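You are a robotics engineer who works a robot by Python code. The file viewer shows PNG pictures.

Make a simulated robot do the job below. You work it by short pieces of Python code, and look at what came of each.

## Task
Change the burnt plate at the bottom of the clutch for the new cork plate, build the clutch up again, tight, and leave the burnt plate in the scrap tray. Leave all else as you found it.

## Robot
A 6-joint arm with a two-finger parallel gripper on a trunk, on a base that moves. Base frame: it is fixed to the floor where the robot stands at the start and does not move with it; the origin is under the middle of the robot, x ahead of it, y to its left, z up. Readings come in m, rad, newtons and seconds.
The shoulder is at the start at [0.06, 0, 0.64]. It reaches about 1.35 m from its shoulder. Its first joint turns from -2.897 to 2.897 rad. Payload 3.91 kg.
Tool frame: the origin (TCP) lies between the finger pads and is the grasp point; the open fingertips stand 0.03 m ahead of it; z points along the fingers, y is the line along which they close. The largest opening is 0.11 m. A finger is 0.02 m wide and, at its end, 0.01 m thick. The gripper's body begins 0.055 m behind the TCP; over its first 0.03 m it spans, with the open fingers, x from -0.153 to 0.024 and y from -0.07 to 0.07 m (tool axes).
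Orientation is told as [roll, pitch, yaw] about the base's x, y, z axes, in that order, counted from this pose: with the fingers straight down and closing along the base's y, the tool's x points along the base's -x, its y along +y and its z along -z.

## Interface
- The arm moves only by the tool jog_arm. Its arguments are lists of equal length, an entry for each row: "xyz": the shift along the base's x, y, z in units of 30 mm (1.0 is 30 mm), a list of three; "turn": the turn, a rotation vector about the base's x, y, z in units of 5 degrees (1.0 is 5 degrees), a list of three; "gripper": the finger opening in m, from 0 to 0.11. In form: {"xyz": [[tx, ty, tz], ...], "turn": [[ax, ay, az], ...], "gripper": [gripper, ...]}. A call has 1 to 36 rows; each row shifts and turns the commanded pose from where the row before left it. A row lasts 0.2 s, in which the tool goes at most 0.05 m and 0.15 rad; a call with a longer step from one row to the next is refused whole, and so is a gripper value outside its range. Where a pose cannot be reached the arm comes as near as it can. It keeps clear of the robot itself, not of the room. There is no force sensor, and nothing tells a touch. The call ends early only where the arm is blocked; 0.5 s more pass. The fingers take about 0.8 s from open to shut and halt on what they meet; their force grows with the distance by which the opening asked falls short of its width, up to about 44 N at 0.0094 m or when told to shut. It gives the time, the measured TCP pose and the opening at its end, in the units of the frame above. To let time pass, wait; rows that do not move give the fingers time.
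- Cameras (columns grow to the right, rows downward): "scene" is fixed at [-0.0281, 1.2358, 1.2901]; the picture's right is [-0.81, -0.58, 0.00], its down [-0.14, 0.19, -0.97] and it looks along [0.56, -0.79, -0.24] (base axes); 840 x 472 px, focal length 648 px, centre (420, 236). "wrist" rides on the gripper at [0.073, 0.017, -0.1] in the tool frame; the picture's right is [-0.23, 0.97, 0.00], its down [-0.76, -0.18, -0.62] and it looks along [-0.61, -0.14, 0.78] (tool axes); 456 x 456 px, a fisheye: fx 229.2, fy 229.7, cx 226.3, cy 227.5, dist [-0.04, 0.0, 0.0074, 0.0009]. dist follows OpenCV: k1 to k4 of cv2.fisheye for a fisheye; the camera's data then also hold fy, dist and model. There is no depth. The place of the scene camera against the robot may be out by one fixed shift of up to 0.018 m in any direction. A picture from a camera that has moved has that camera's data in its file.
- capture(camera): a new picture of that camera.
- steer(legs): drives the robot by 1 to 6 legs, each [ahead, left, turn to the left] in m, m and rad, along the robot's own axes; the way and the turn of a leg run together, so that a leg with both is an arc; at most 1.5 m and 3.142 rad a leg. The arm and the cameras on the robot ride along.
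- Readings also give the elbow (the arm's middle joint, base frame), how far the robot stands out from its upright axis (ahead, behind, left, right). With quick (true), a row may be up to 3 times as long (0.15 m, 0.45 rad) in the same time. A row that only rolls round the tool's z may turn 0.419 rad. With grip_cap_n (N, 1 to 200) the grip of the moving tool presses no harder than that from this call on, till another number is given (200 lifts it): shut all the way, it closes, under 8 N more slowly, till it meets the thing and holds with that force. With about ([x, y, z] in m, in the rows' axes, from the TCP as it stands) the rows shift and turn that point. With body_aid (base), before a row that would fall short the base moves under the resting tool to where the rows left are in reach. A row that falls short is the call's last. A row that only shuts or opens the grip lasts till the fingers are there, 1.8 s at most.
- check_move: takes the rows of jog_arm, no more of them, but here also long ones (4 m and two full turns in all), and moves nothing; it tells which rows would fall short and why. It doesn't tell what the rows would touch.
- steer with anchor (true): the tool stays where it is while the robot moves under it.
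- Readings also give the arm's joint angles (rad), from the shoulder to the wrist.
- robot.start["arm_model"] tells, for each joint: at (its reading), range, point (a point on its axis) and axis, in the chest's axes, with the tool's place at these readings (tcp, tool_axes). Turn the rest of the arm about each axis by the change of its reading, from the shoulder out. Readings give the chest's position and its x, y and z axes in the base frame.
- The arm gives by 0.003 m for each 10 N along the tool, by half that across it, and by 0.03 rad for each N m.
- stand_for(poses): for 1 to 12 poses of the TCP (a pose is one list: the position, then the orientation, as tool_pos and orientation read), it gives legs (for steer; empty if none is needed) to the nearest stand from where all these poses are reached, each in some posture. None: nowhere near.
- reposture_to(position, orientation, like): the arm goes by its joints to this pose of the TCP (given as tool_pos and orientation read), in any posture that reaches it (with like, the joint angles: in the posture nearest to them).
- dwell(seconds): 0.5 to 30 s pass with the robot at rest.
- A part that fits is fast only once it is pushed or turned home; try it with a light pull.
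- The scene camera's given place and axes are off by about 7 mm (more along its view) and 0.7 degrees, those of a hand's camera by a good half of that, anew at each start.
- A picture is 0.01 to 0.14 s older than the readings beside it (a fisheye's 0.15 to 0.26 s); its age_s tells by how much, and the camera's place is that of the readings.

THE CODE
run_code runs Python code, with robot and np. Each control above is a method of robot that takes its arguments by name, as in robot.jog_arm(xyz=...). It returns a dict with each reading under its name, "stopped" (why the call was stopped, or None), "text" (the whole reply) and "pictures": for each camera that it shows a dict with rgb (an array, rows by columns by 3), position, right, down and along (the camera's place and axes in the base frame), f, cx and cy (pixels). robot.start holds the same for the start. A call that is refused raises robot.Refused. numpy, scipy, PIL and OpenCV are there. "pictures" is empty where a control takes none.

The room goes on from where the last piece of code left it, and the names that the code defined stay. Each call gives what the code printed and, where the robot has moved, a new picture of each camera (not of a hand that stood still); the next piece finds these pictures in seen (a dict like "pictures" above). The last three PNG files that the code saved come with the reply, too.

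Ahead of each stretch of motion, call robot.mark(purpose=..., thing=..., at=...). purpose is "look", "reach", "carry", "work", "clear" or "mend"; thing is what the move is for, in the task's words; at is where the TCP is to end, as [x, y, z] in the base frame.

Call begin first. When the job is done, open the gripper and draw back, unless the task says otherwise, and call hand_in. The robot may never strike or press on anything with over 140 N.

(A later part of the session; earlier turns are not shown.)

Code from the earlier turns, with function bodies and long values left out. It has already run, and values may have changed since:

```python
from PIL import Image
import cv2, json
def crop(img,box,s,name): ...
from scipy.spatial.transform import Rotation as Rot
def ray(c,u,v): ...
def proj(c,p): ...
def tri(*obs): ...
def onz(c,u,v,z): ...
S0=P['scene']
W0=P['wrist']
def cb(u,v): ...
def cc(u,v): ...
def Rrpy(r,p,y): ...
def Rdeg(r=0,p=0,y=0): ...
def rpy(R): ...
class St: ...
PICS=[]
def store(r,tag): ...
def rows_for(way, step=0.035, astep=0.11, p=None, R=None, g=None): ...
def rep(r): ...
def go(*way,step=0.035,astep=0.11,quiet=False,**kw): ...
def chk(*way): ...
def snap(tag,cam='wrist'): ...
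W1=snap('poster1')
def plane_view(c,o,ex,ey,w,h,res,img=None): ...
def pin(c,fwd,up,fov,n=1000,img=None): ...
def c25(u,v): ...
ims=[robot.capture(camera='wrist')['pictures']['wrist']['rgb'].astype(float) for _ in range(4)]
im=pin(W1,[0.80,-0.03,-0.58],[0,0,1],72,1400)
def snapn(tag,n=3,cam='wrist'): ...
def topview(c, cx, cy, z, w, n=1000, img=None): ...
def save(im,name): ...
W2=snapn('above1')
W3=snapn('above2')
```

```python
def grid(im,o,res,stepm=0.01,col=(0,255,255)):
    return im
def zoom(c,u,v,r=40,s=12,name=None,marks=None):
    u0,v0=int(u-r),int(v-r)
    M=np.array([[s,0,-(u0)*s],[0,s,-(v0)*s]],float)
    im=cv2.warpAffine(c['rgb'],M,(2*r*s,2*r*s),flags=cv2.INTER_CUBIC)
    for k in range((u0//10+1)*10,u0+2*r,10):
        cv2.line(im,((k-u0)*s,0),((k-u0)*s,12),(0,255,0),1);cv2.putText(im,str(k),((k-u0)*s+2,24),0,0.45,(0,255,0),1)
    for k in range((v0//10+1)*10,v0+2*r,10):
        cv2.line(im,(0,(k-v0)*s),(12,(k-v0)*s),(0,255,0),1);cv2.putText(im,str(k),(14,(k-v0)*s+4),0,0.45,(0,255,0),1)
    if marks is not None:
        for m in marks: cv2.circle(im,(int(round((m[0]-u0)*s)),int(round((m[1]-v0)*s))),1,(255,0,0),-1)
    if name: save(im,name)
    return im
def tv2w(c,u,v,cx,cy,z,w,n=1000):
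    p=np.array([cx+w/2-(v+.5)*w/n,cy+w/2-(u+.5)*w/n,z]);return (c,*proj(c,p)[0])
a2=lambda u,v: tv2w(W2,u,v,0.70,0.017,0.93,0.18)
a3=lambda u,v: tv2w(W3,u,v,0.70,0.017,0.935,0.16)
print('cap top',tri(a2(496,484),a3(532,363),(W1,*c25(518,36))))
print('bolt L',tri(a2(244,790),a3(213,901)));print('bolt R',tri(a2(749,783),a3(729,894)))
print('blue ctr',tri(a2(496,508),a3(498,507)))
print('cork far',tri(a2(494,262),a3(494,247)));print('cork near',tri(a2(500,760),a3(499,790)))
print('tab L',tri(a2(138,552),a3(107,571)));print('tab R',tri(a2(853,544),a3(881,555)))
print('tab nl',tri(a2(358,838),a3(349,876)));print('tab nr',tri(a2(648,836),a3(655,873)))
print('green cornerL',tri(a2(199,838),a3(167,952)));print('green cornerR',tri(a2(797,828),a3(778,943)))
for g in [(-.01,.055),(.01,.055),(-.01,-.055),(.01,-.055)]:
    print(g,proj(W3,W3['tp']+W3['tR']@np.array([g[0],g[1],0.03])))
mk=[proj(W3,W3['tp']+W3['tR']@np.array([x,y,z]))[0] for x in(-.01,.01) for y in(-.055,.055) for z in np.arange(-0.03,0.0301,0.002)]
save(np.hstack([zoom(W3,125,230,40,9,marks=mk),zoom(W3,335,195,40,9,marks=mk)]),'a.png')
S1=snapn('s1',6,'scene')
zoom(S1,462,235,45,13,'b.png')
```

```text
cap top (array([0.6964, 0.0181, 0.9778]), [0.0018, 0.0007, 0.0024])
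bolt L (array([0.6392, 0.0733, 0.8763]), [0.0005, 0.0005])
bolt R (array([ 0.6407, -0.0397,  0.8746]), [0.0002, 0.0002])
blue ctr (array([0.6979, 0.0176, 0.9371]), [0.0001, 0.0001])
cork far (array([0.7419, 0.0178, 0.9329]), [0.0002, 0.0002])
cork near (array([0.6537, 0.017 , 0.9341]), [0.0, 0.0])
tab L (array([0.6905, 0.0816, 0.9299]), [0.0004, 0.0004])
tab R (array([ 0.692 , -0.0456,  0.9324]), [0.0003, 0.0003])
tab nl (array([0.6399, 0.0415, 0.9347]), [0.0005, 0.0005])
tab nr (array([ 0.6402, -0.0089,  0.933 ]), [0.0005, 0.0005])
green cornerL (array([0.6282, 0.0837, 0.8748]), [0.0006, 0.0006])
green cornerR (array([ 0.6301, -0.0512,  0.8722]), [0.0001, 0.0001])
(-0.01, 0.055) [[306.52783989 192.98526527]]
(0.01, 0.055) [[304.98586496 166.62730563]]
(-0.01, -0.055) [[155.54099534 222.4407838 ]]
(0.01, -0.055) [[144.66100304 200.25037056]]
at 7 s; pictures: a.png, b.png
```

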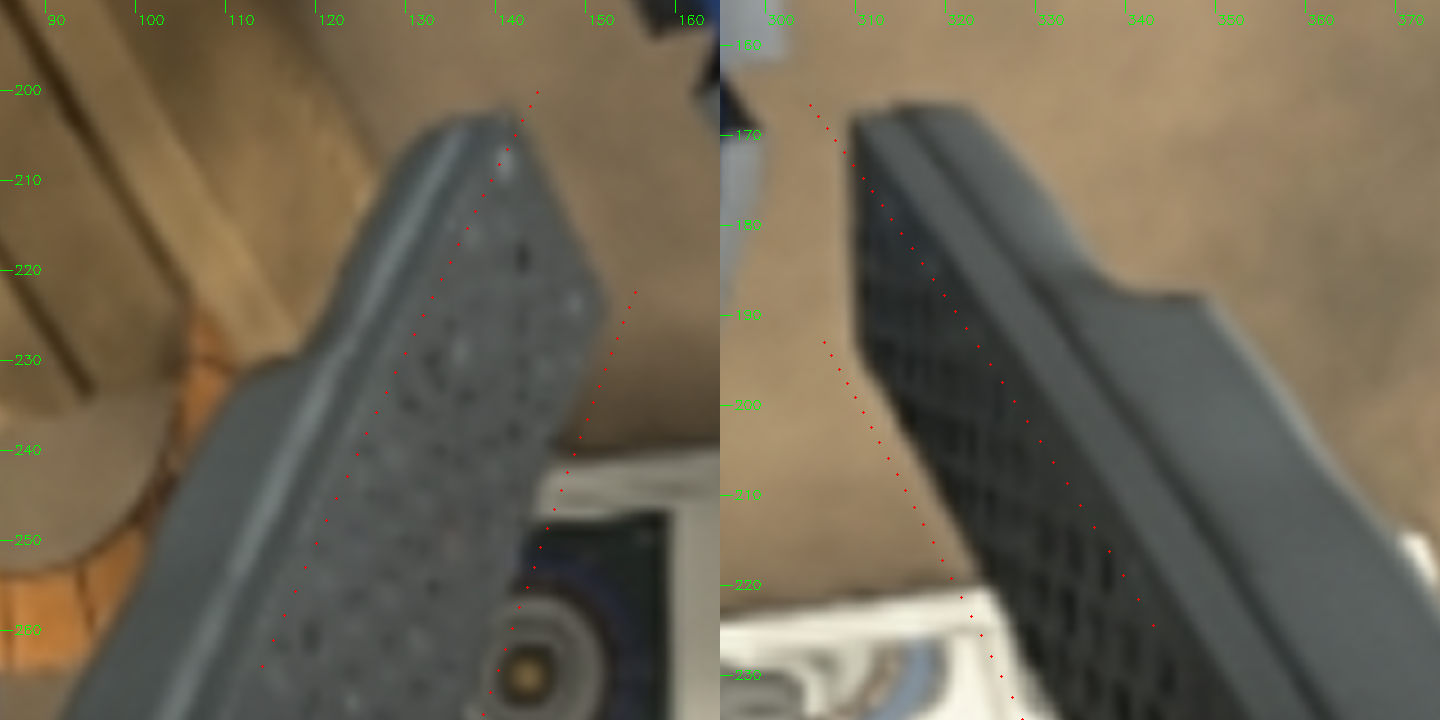

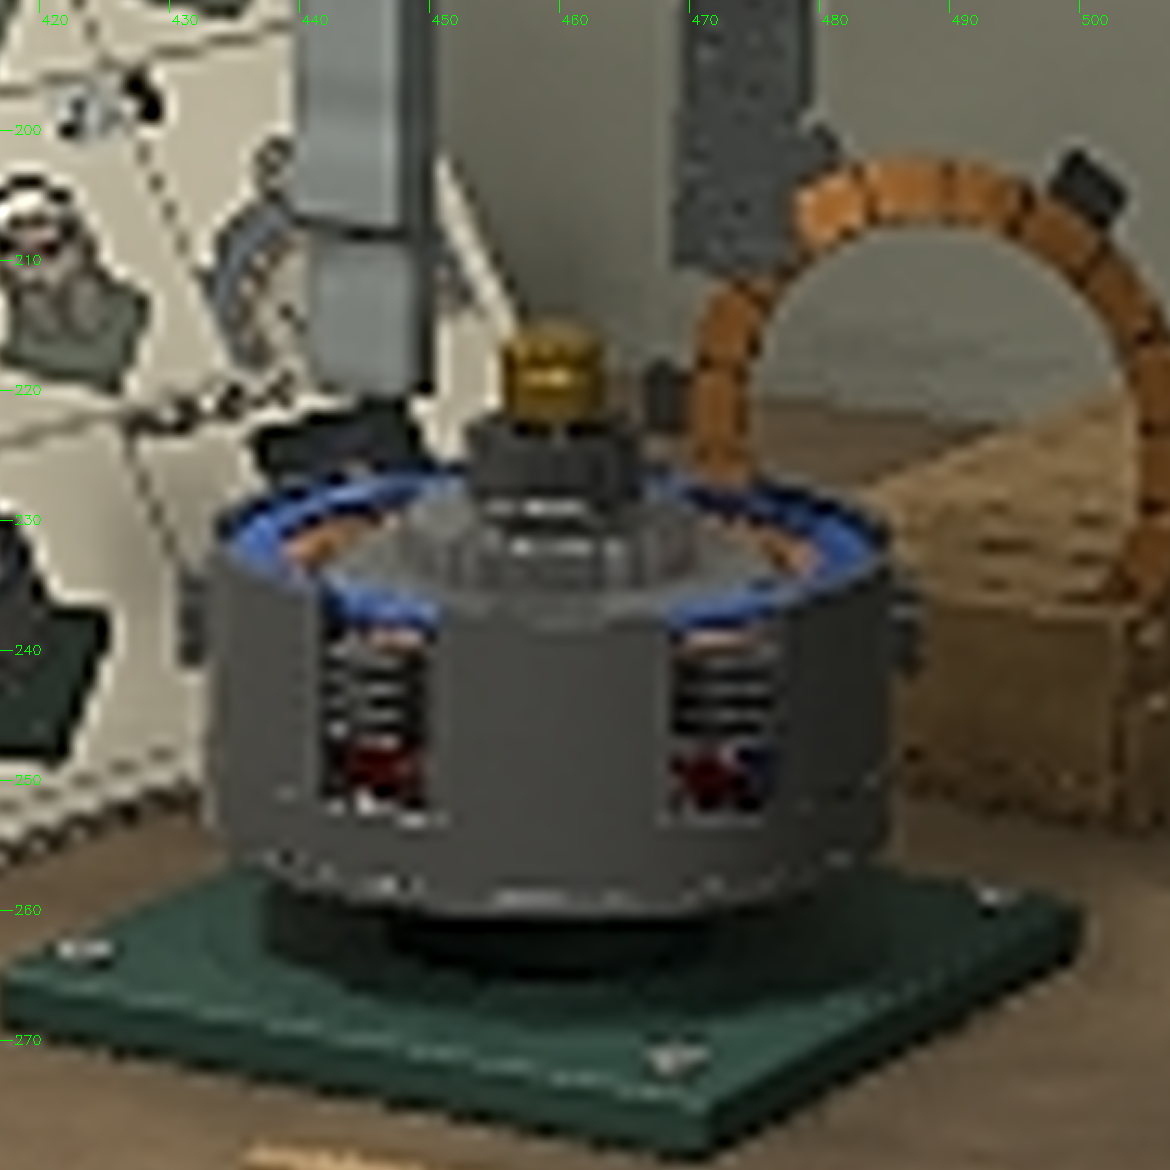

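```python
from scipy.optimize import least_squares
def mount(c):
    Rc=np.stack([c['right'],c['down'],c['along']],1)
    return c['tR'].T@(c['position']-c['tp']),c['tR'].T@Rc
for c in (W1,W2,W3): print(mount(c)[0].round(4), mount(c)[1].T.round(3).tolist())
W0=PICS[1]; print(W0['cam'],mount(W0)[0])
MP0=np.mean([mount(c)[0] for c in (W0,W1,W2,W3)],0)
MR0=Rot.from_matrix([mount(c)[1] for c in (W0,W1,W2,W3)]).mean().as_matrix()
def mkcam(c,he,dp=np.zeros(6),tp=None,tR=None):
    tp=(c['tp'] if tp is None else tp)+dp[:3]; tR=Rot.from_rotvec(dp[3:]).as_matrix()@(c['tR'] if tR is None else tR)
    Rc=tR@Rot.from_rotvec(he[3:]).as_matrix()@MR0
    d=dict(c); d['position']=tp+tR@(MP0+he[:3]); d['right'],d['down'],d['along']=Rc.T
    return d
TIPS=[([.01,-.0549,.03],(141.5,202.3)),([-.01,-.0549,.03],(152.3,224.5)),([.01,.0549,.03],(309.5,167.8)),([-.01,.0549,.03],(310,194))]
def tcam(he): return mkcam(W3,he,tp=np.zeros(3),tR=np.eye(3))
def res_t(he):
    c=tcam(he)
    return np.concatenate([(proj(c,p)[0]-uv)/0.7 for p,uv in TIPS]+[he[:3]/0.003,he[3:]/0.005])
s=least_squares(res_t,np.zeros(6));print(s.x.round(4),s.fun.round(2))
HE=s.x
for c in (W0,W1,W2,W3): print(c['tp'],np.degrees(rpy(c['tR'])).round(2), c['position'])
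```

```text
[ 0.0733  0.0182 -0.1009] [[-0.227, 0.974, -0.001], [-0.762, -0.178, -0.623], [-0.607, -0.141, 0.782]]
[ 0.0727  0.017  -0.1001] [[-0.229, 0.973, -0.0], [-0.761, -0.179, -0.624], [-0.607, -0.143, 0.782]]
[ 0.0743  0.0185 -0.1002] [[-0.229, 0.973, -0.001], [-0.761, -0.18, -0.623], [-0.607, -0.142, 0.782]]
wrist [ 0.07278112  0.01827264 -0.10036409]
[-0.0015 -0.0004  0.0068 -0.0004 -0.0001 -0.0015] [-0.07 -0.64  0.9   0.53 -0.88 -0.9   0.18  0.97 -0.49 -0.14  2.25 -0.09
 -0.01 -0.29]
[ 0.4496 -0.3382  1.1158] [-0.06 -0.11  0.06] [ 0.3766 -0.3199  1.216 ]
[0.7594 0.0015 1.1401] [  0.17 -29.68  -0.23] [0.6458 0.0199 1.1915]
[0.7542 0.0024 1.047 ] [ 0.23  0.17 -0.11] [0.6818 0.0191 1.1474]
[0.7    0.0164 1.    ] [ 0.23  0.29 -0.11] [0.6262 0.0346 1.1006]
at 7 s; pictures: none, as the robot has not moved
```

```python
def fix(c): return mkcam(c,HE)
W1f,W2f,W3f=fix(W1),fix(W2),fix(W3)
def re(o,cf): return (cf,o[1],o[2])
print('cap',tri(re(a2(496,484),W2f),re(a3(532,363),W3f)))
print('blue',tri(re(a2(496,508),W2f),re(a3(498,507),W3f)))
C=np.array([0.6992,0.0170])
robot.mark(purpose='reach',thing='gold cap of the clutch',at=[C[0],C[1],0.988])
r=go(([C[0],C[1],0.994],None,0.07),([C[0],C[1],0.988],None,0.04))
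r=go((None,None,0.0),grip_cap_n=15)
W4=snapn('cap_grip')
robot.mark(purpose='work',thing='gold cap of the clutch',at=[C[0],C[1],0.992])
r=go(([C[0],C[1],0.992],None,None))
W5=snapn('cap_pull')
save(np.hstack([zoom(W4,228,190,45,8),zoom(W5,228,190,45,8)]),'a.png')
```

```text
cap (array([0.6986, 0.018 , 0.9734]), [0.0008, 0.0008])
blue (array([0.6982, 0.0179, 0.936 ]), [0.0007, 0.0007])
t 7.9 pos [0.6997 0.0204 0.987 ] rpy [ 0.   0.2 -0.1] g 0.0397 | err mm [ 0.5  3.4 -1. ] deg [ 0.    0.23 -0.11] stopped None
t 9.8 pos [0.6989 0.0175 0.9871] rpy [-0.1  0.2 -0.2] g 0.0176 | err mm [-0.3  0.5 -0.9] deg [-0.11  0.23 -0.23] stopped None
t 10.4 pos [0.6979 0.0178 0.9879] rpy [-0.1  0.3 -0.2] g 0.0175 | err mm [-1.3  0.8 -4.1] deg [-0.11  0.34 -0.23] stopped None
at 10 s; pictures: scene, wrist, a.png
```

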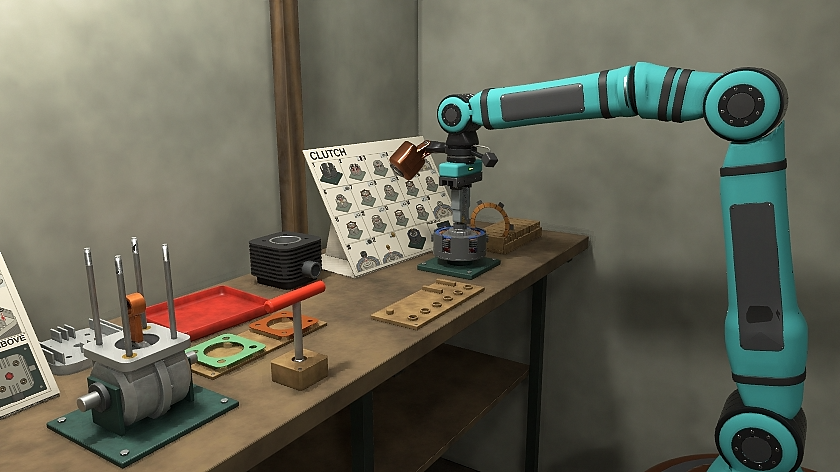

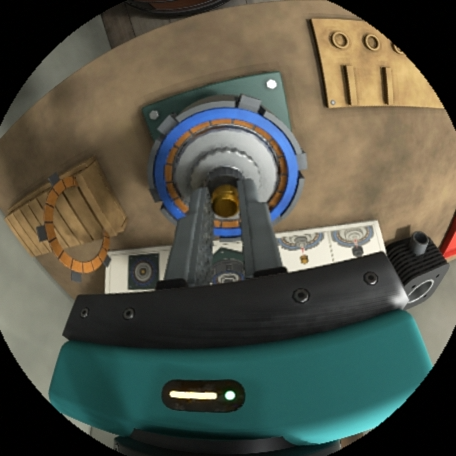

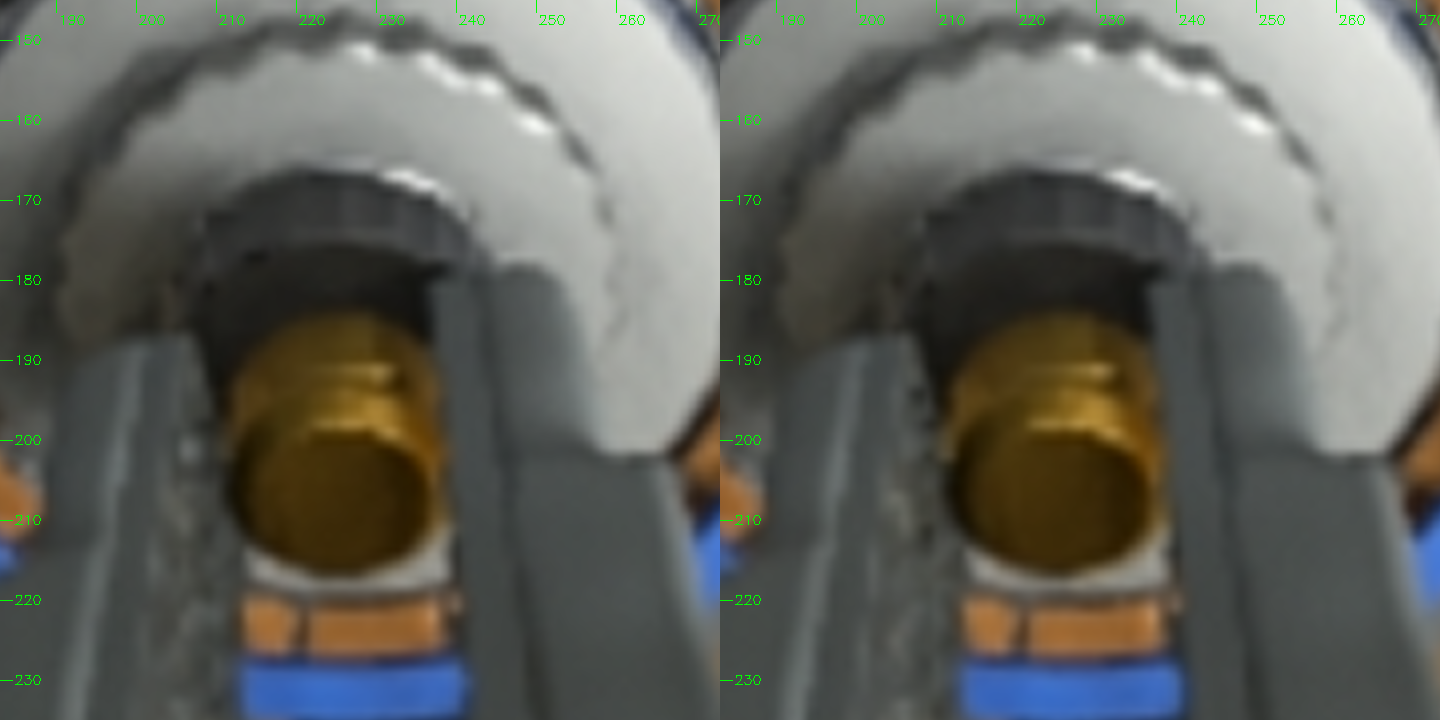

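```python
W5=snapn('cap_pull2',8)
a=zoom(W5,330,243,40,16)[::-1,::-1]
b=zoom(W1,295,80,45,14)[::-1,::-1]
c_=zoom(W2,320,190,45,14)[::-1,::-1]
save(np.ascontiguousarray(a),'a.png');save(np.ascontiguousarray(b),'b.png')
zoom(S1,370,258,30,20,'c.png')
```

```text
at 10 s; pictures: a.png, b.png, c.png
```

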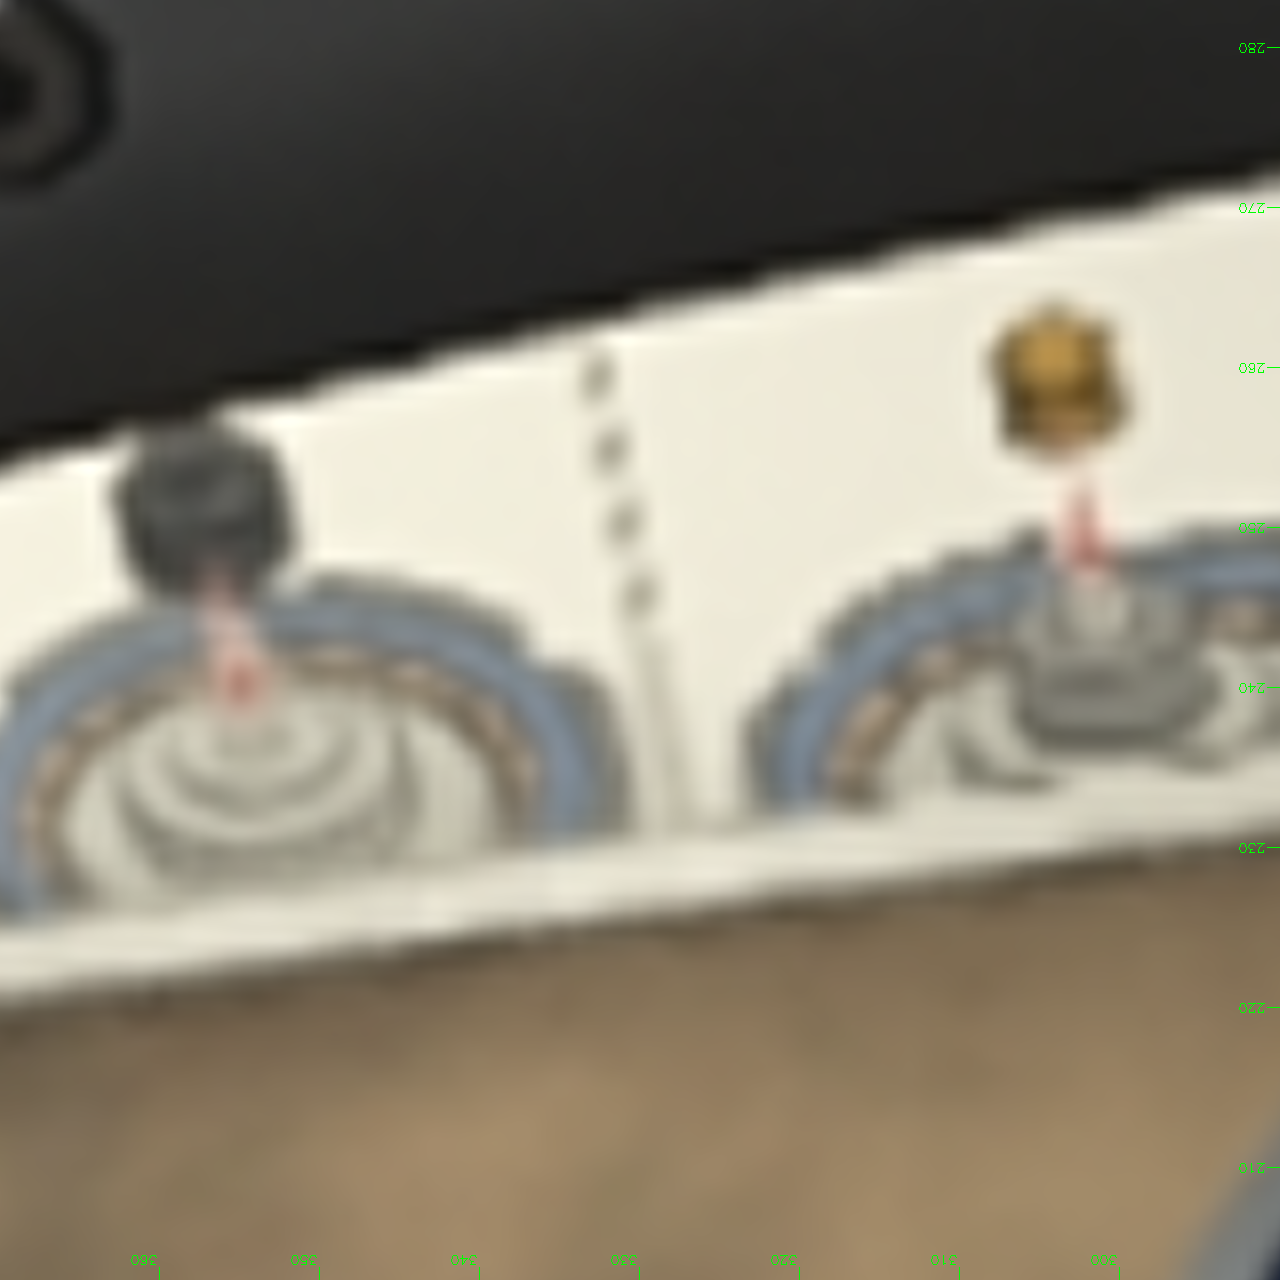

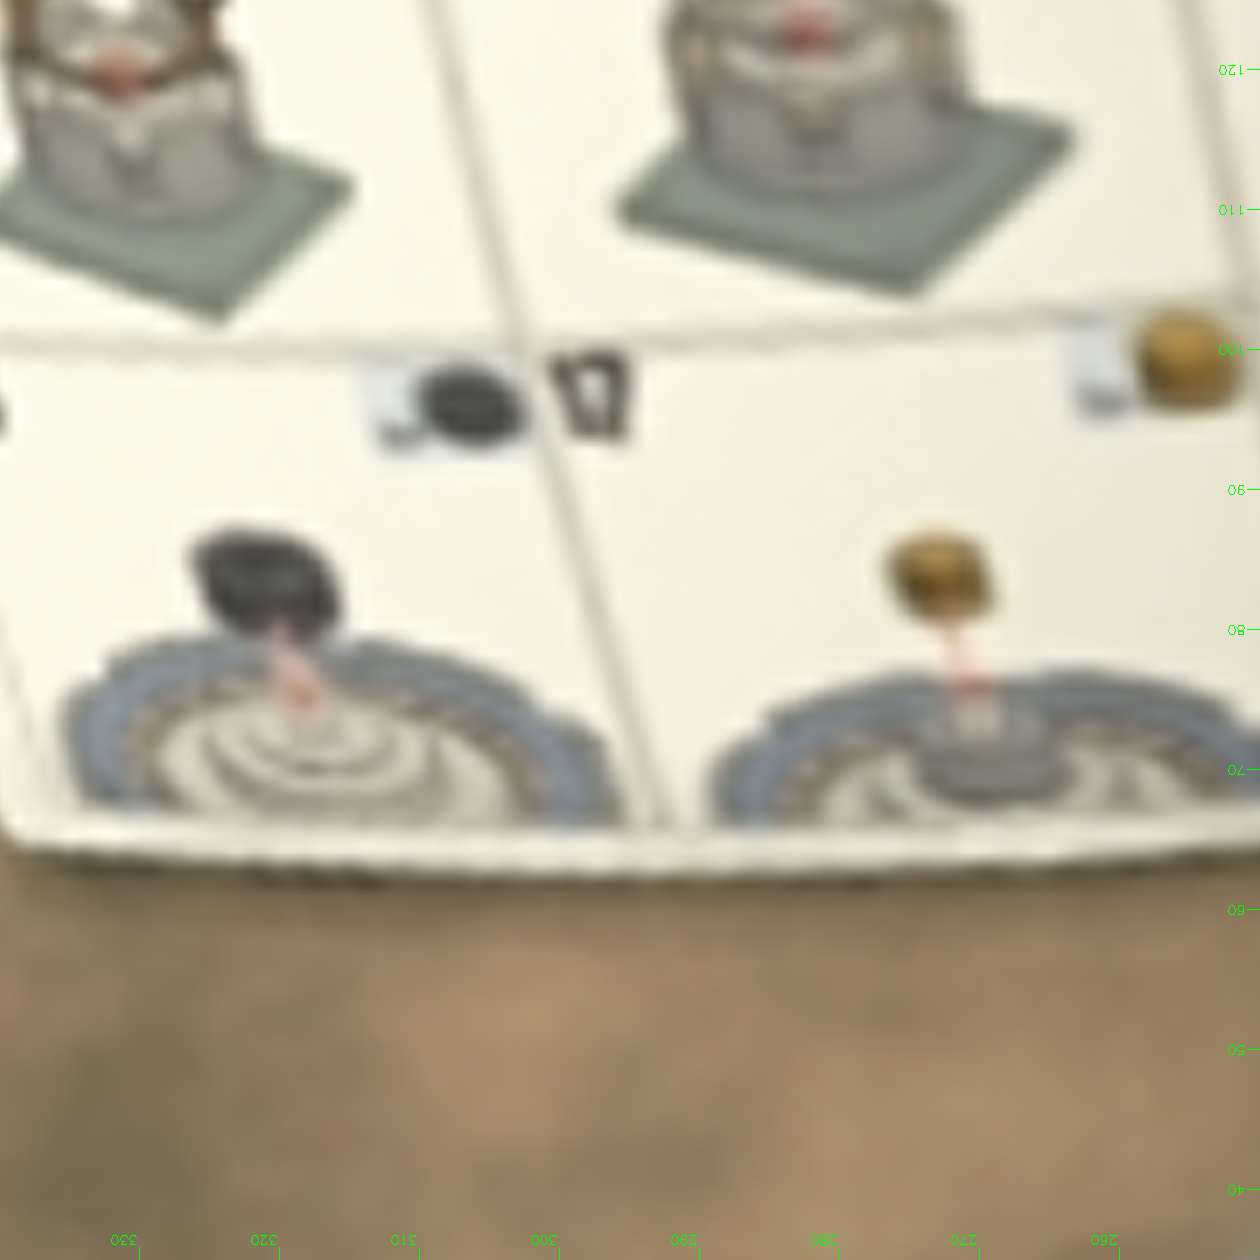

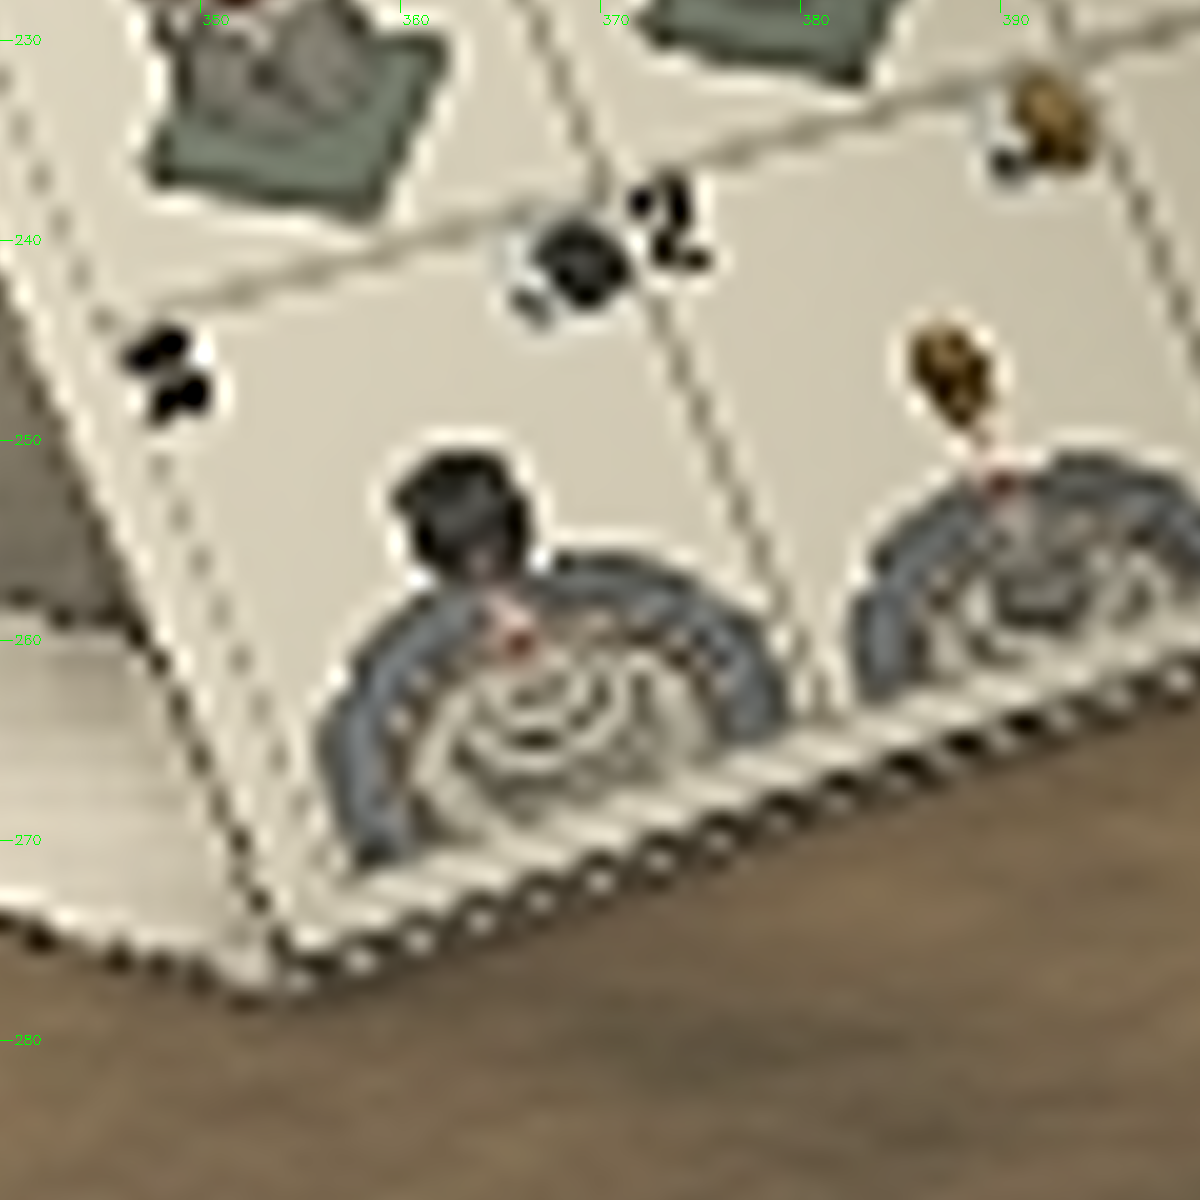

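```python
r=go(([C[0],C[1],0.996],None,None),grip_cap_n=40)
W6=snapn('cap_pull3')
save(np.hstack([zoom(W5,228,190,45,8),zoom(W6,228,190,45,8)]),'a.png')
```

```text
t 11.2 pos [0.6984 0.0169 0.9957] rpy [ 0.  -0.1 -0.2] g 0.0167 | err mm [-0.8 -0.1 -0.3] deg [-0.   -0.06 -0.23] stopped None
at 11 s; pictures: scene, wrist, a.png
```

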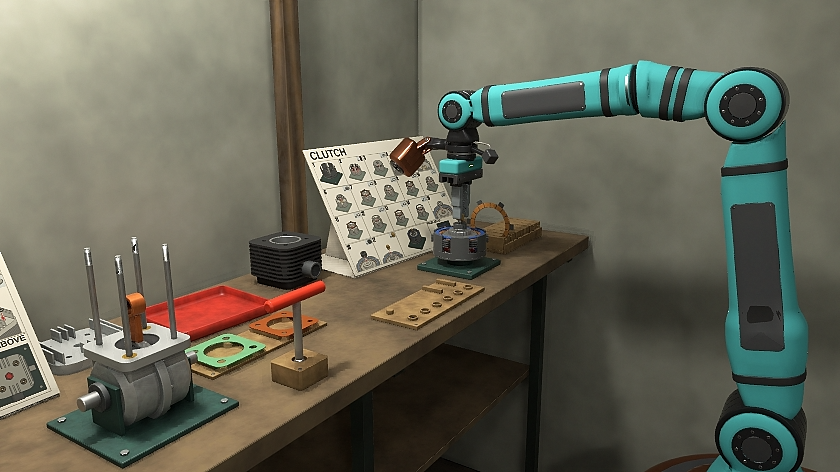

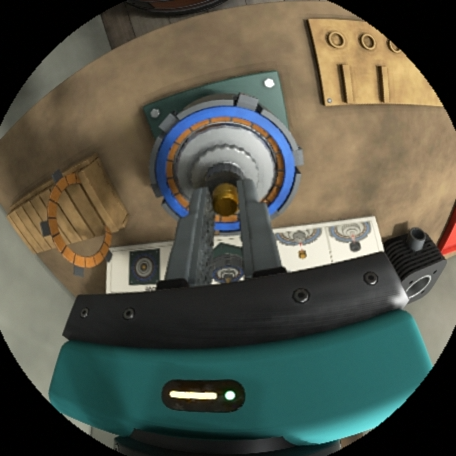

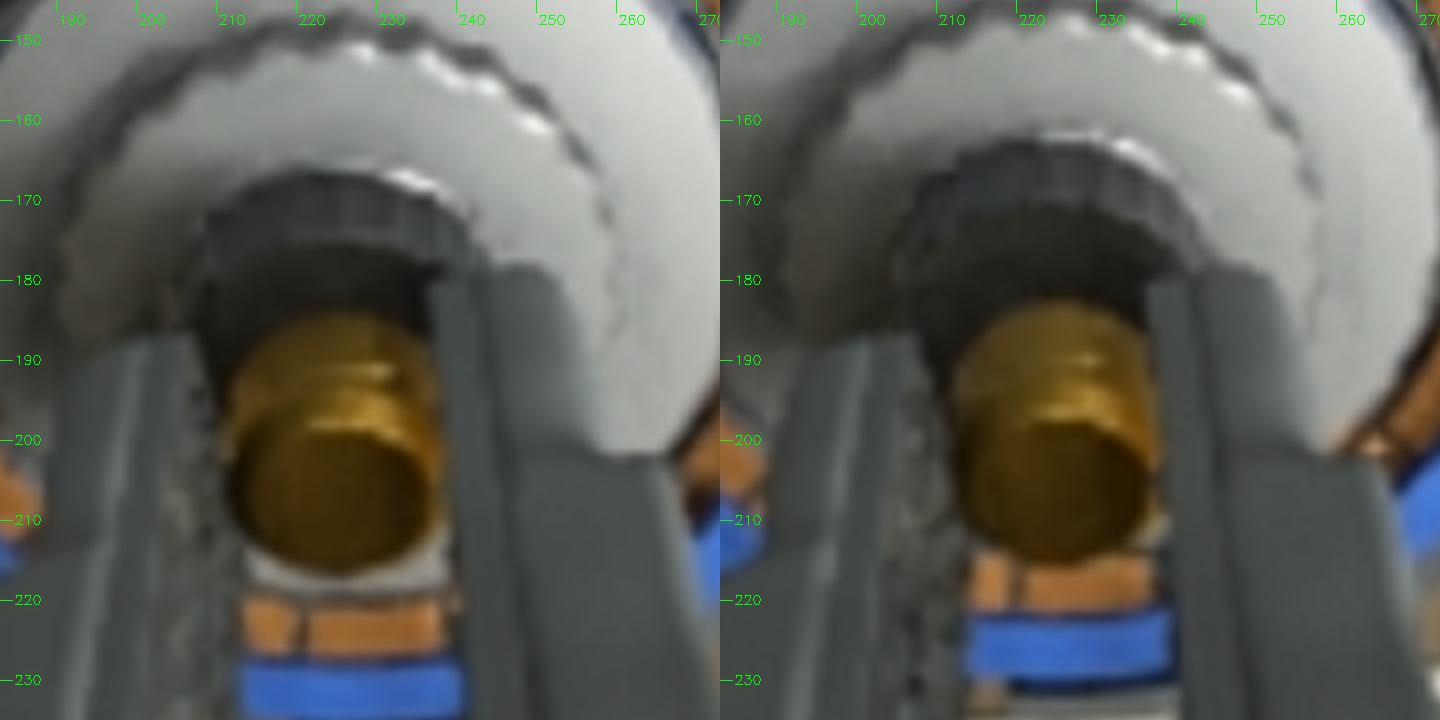

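```python
W6f=fix(W6);W0f=fix(W0)
save(topview(W6f,0.65,0.22,0.863,0.26),'a.png')
save(topview(W2f,0.65,0.22,0.863,0.26),'b.png')
save(topview(W0f,0.70,0.0,0.863,0.9),'c.png')
```

```text
at 11 s; pictures: a.png, b.png, c.png
```

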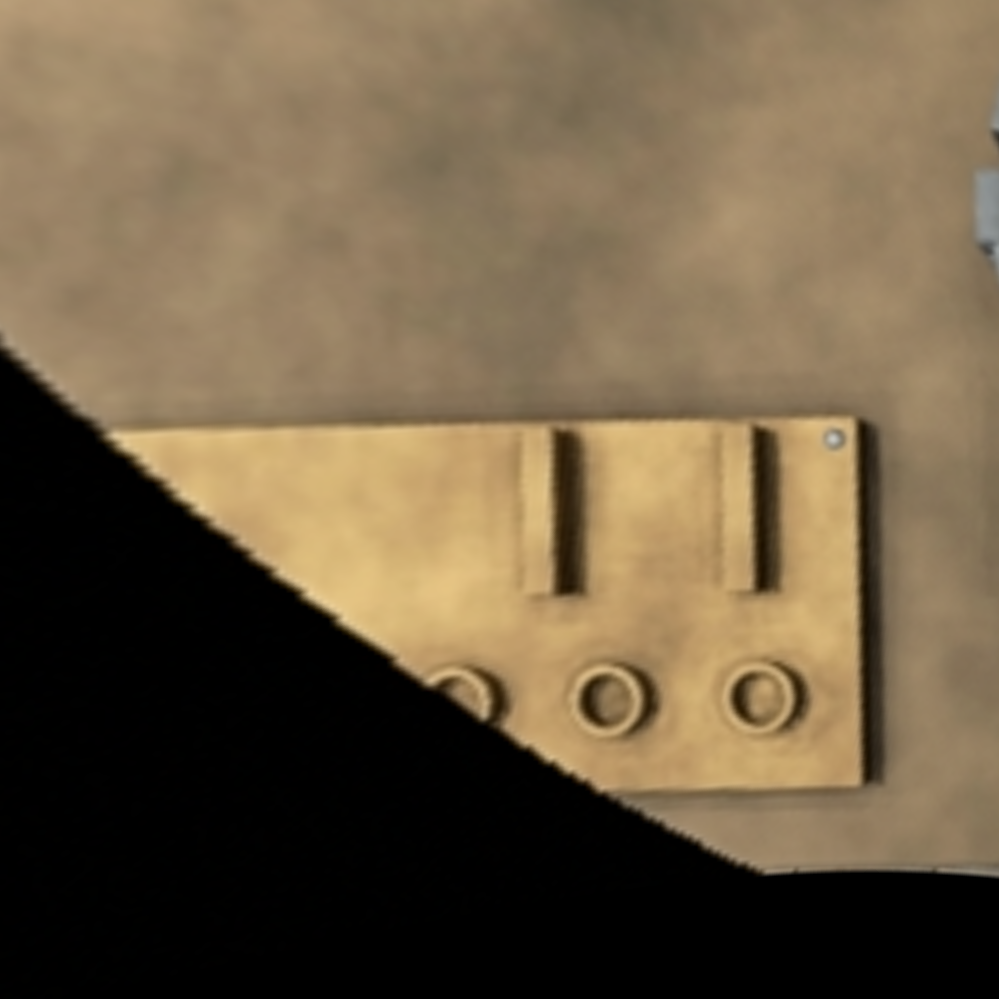

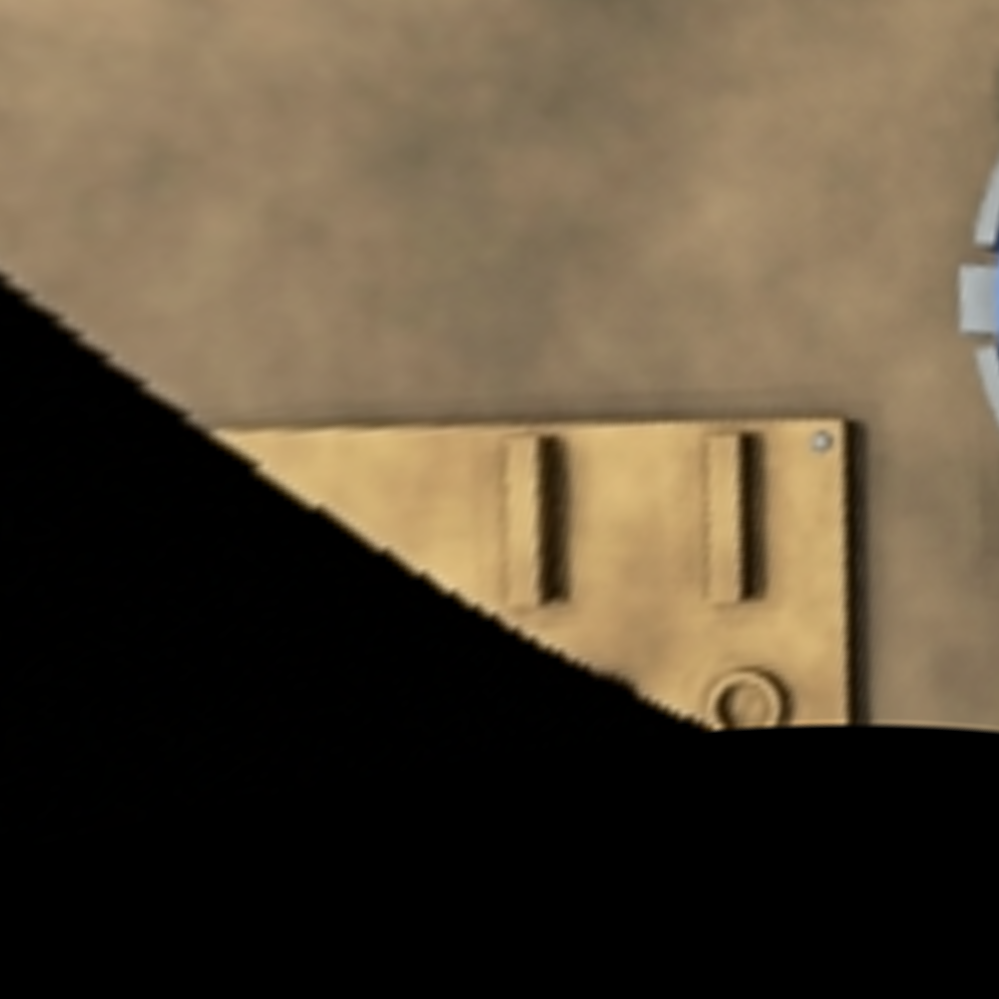

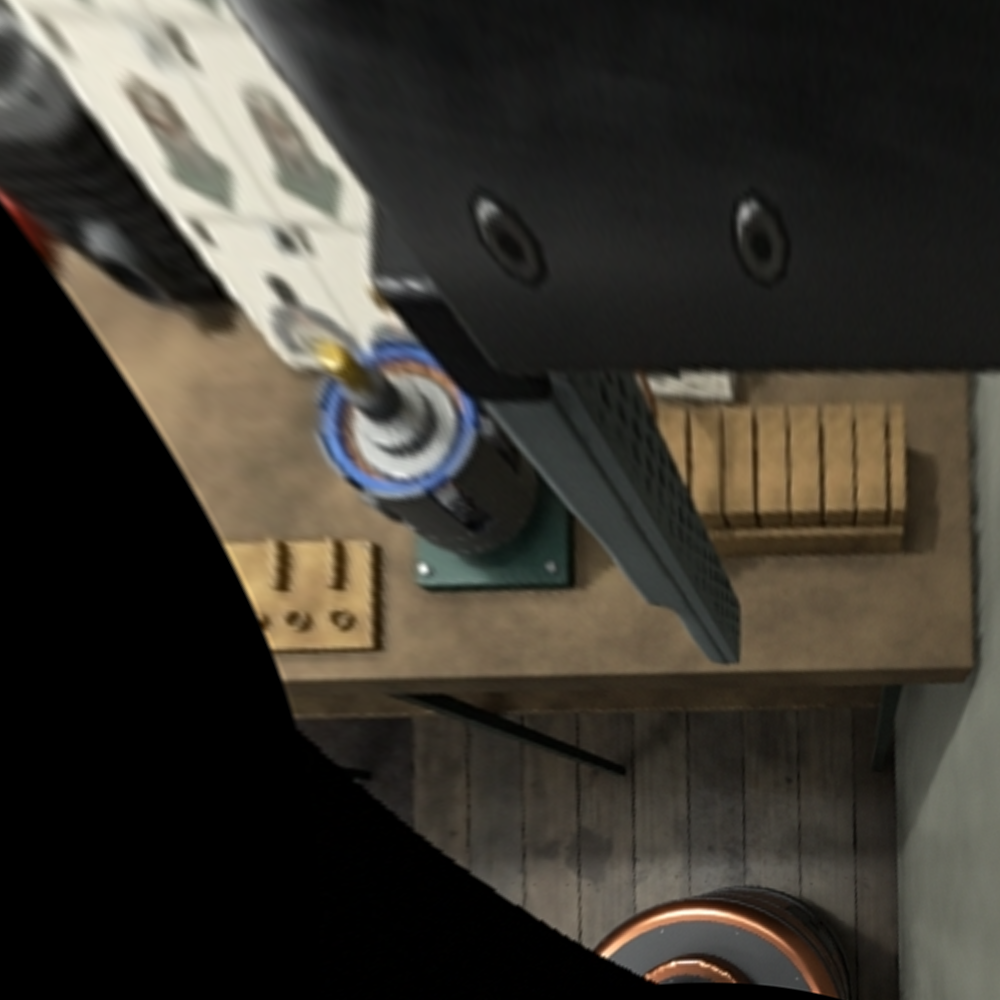

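```python
print('screw',tri(tv2w(W6f,833,438,0.65,0.22,0.863,0.26),tv2w(W2f,821,441,0.65,0.22,0.863,0.26)))
print('ring',tri(tv2w(W6f,762,696,0.65,0.22,0.863,0.26),tv2w(W2f,747,706,0.65,0.22,0.863,0.26),tv2w(W0f,342,620,0.70,0,0.863,0.9)))
print('corner',tri(tv2w(W6f,858,417,0.65,0.22,0.863,0.26),tv2w(W2f,845,418,0.65,0.22,0.863,0.26),tv2w(W0f,377,542,0.70,0,0.863,0.9)))
CAPXY=np.array([0.645,0.25])
robot.mark(purpose='carry',thing='gold cap of the clutch',at=[*CAPXY,0.90])
r=go(([*C,1.02],None,None,0.025),([0.68,0.10,1.02],None,None),([0.652,0.21,0.98],None,None),([*CAPXY,0.93],None,None))
W7=snapn('cap_board');W7f=fix(W7)
save(topview(W7f,0.68,0.22,0.863,0.40),'a.png')
S2=snapn('s2',4,'scene')
save(np.hstack([zoom(S2,460,230,30,12),zoom(S2,430,285,30,12)]),'b.png')
```

```text
screw (array([0.6655, 0.1337, 0.8658]), [0.0015, 0.0015])
ring (array([0.5966, 0.157 , 0.8542]), [0.0013, 0.0037, 0.0025])
corner (array([0.6735, 0.1333, 0.8475]), [0.001, 0.004, 0.0032])
t 13.8 pos [0.6456 0.2525 0.9301] rpy [ 0.1 -0.1 -0.2] g 0.0167 | err mm [0.6 2.5 0.1] deg [ 0.11 -0.06 -0.23] stopped None
at 14 s; pictures: scene, wrist, a.png, b.png
```

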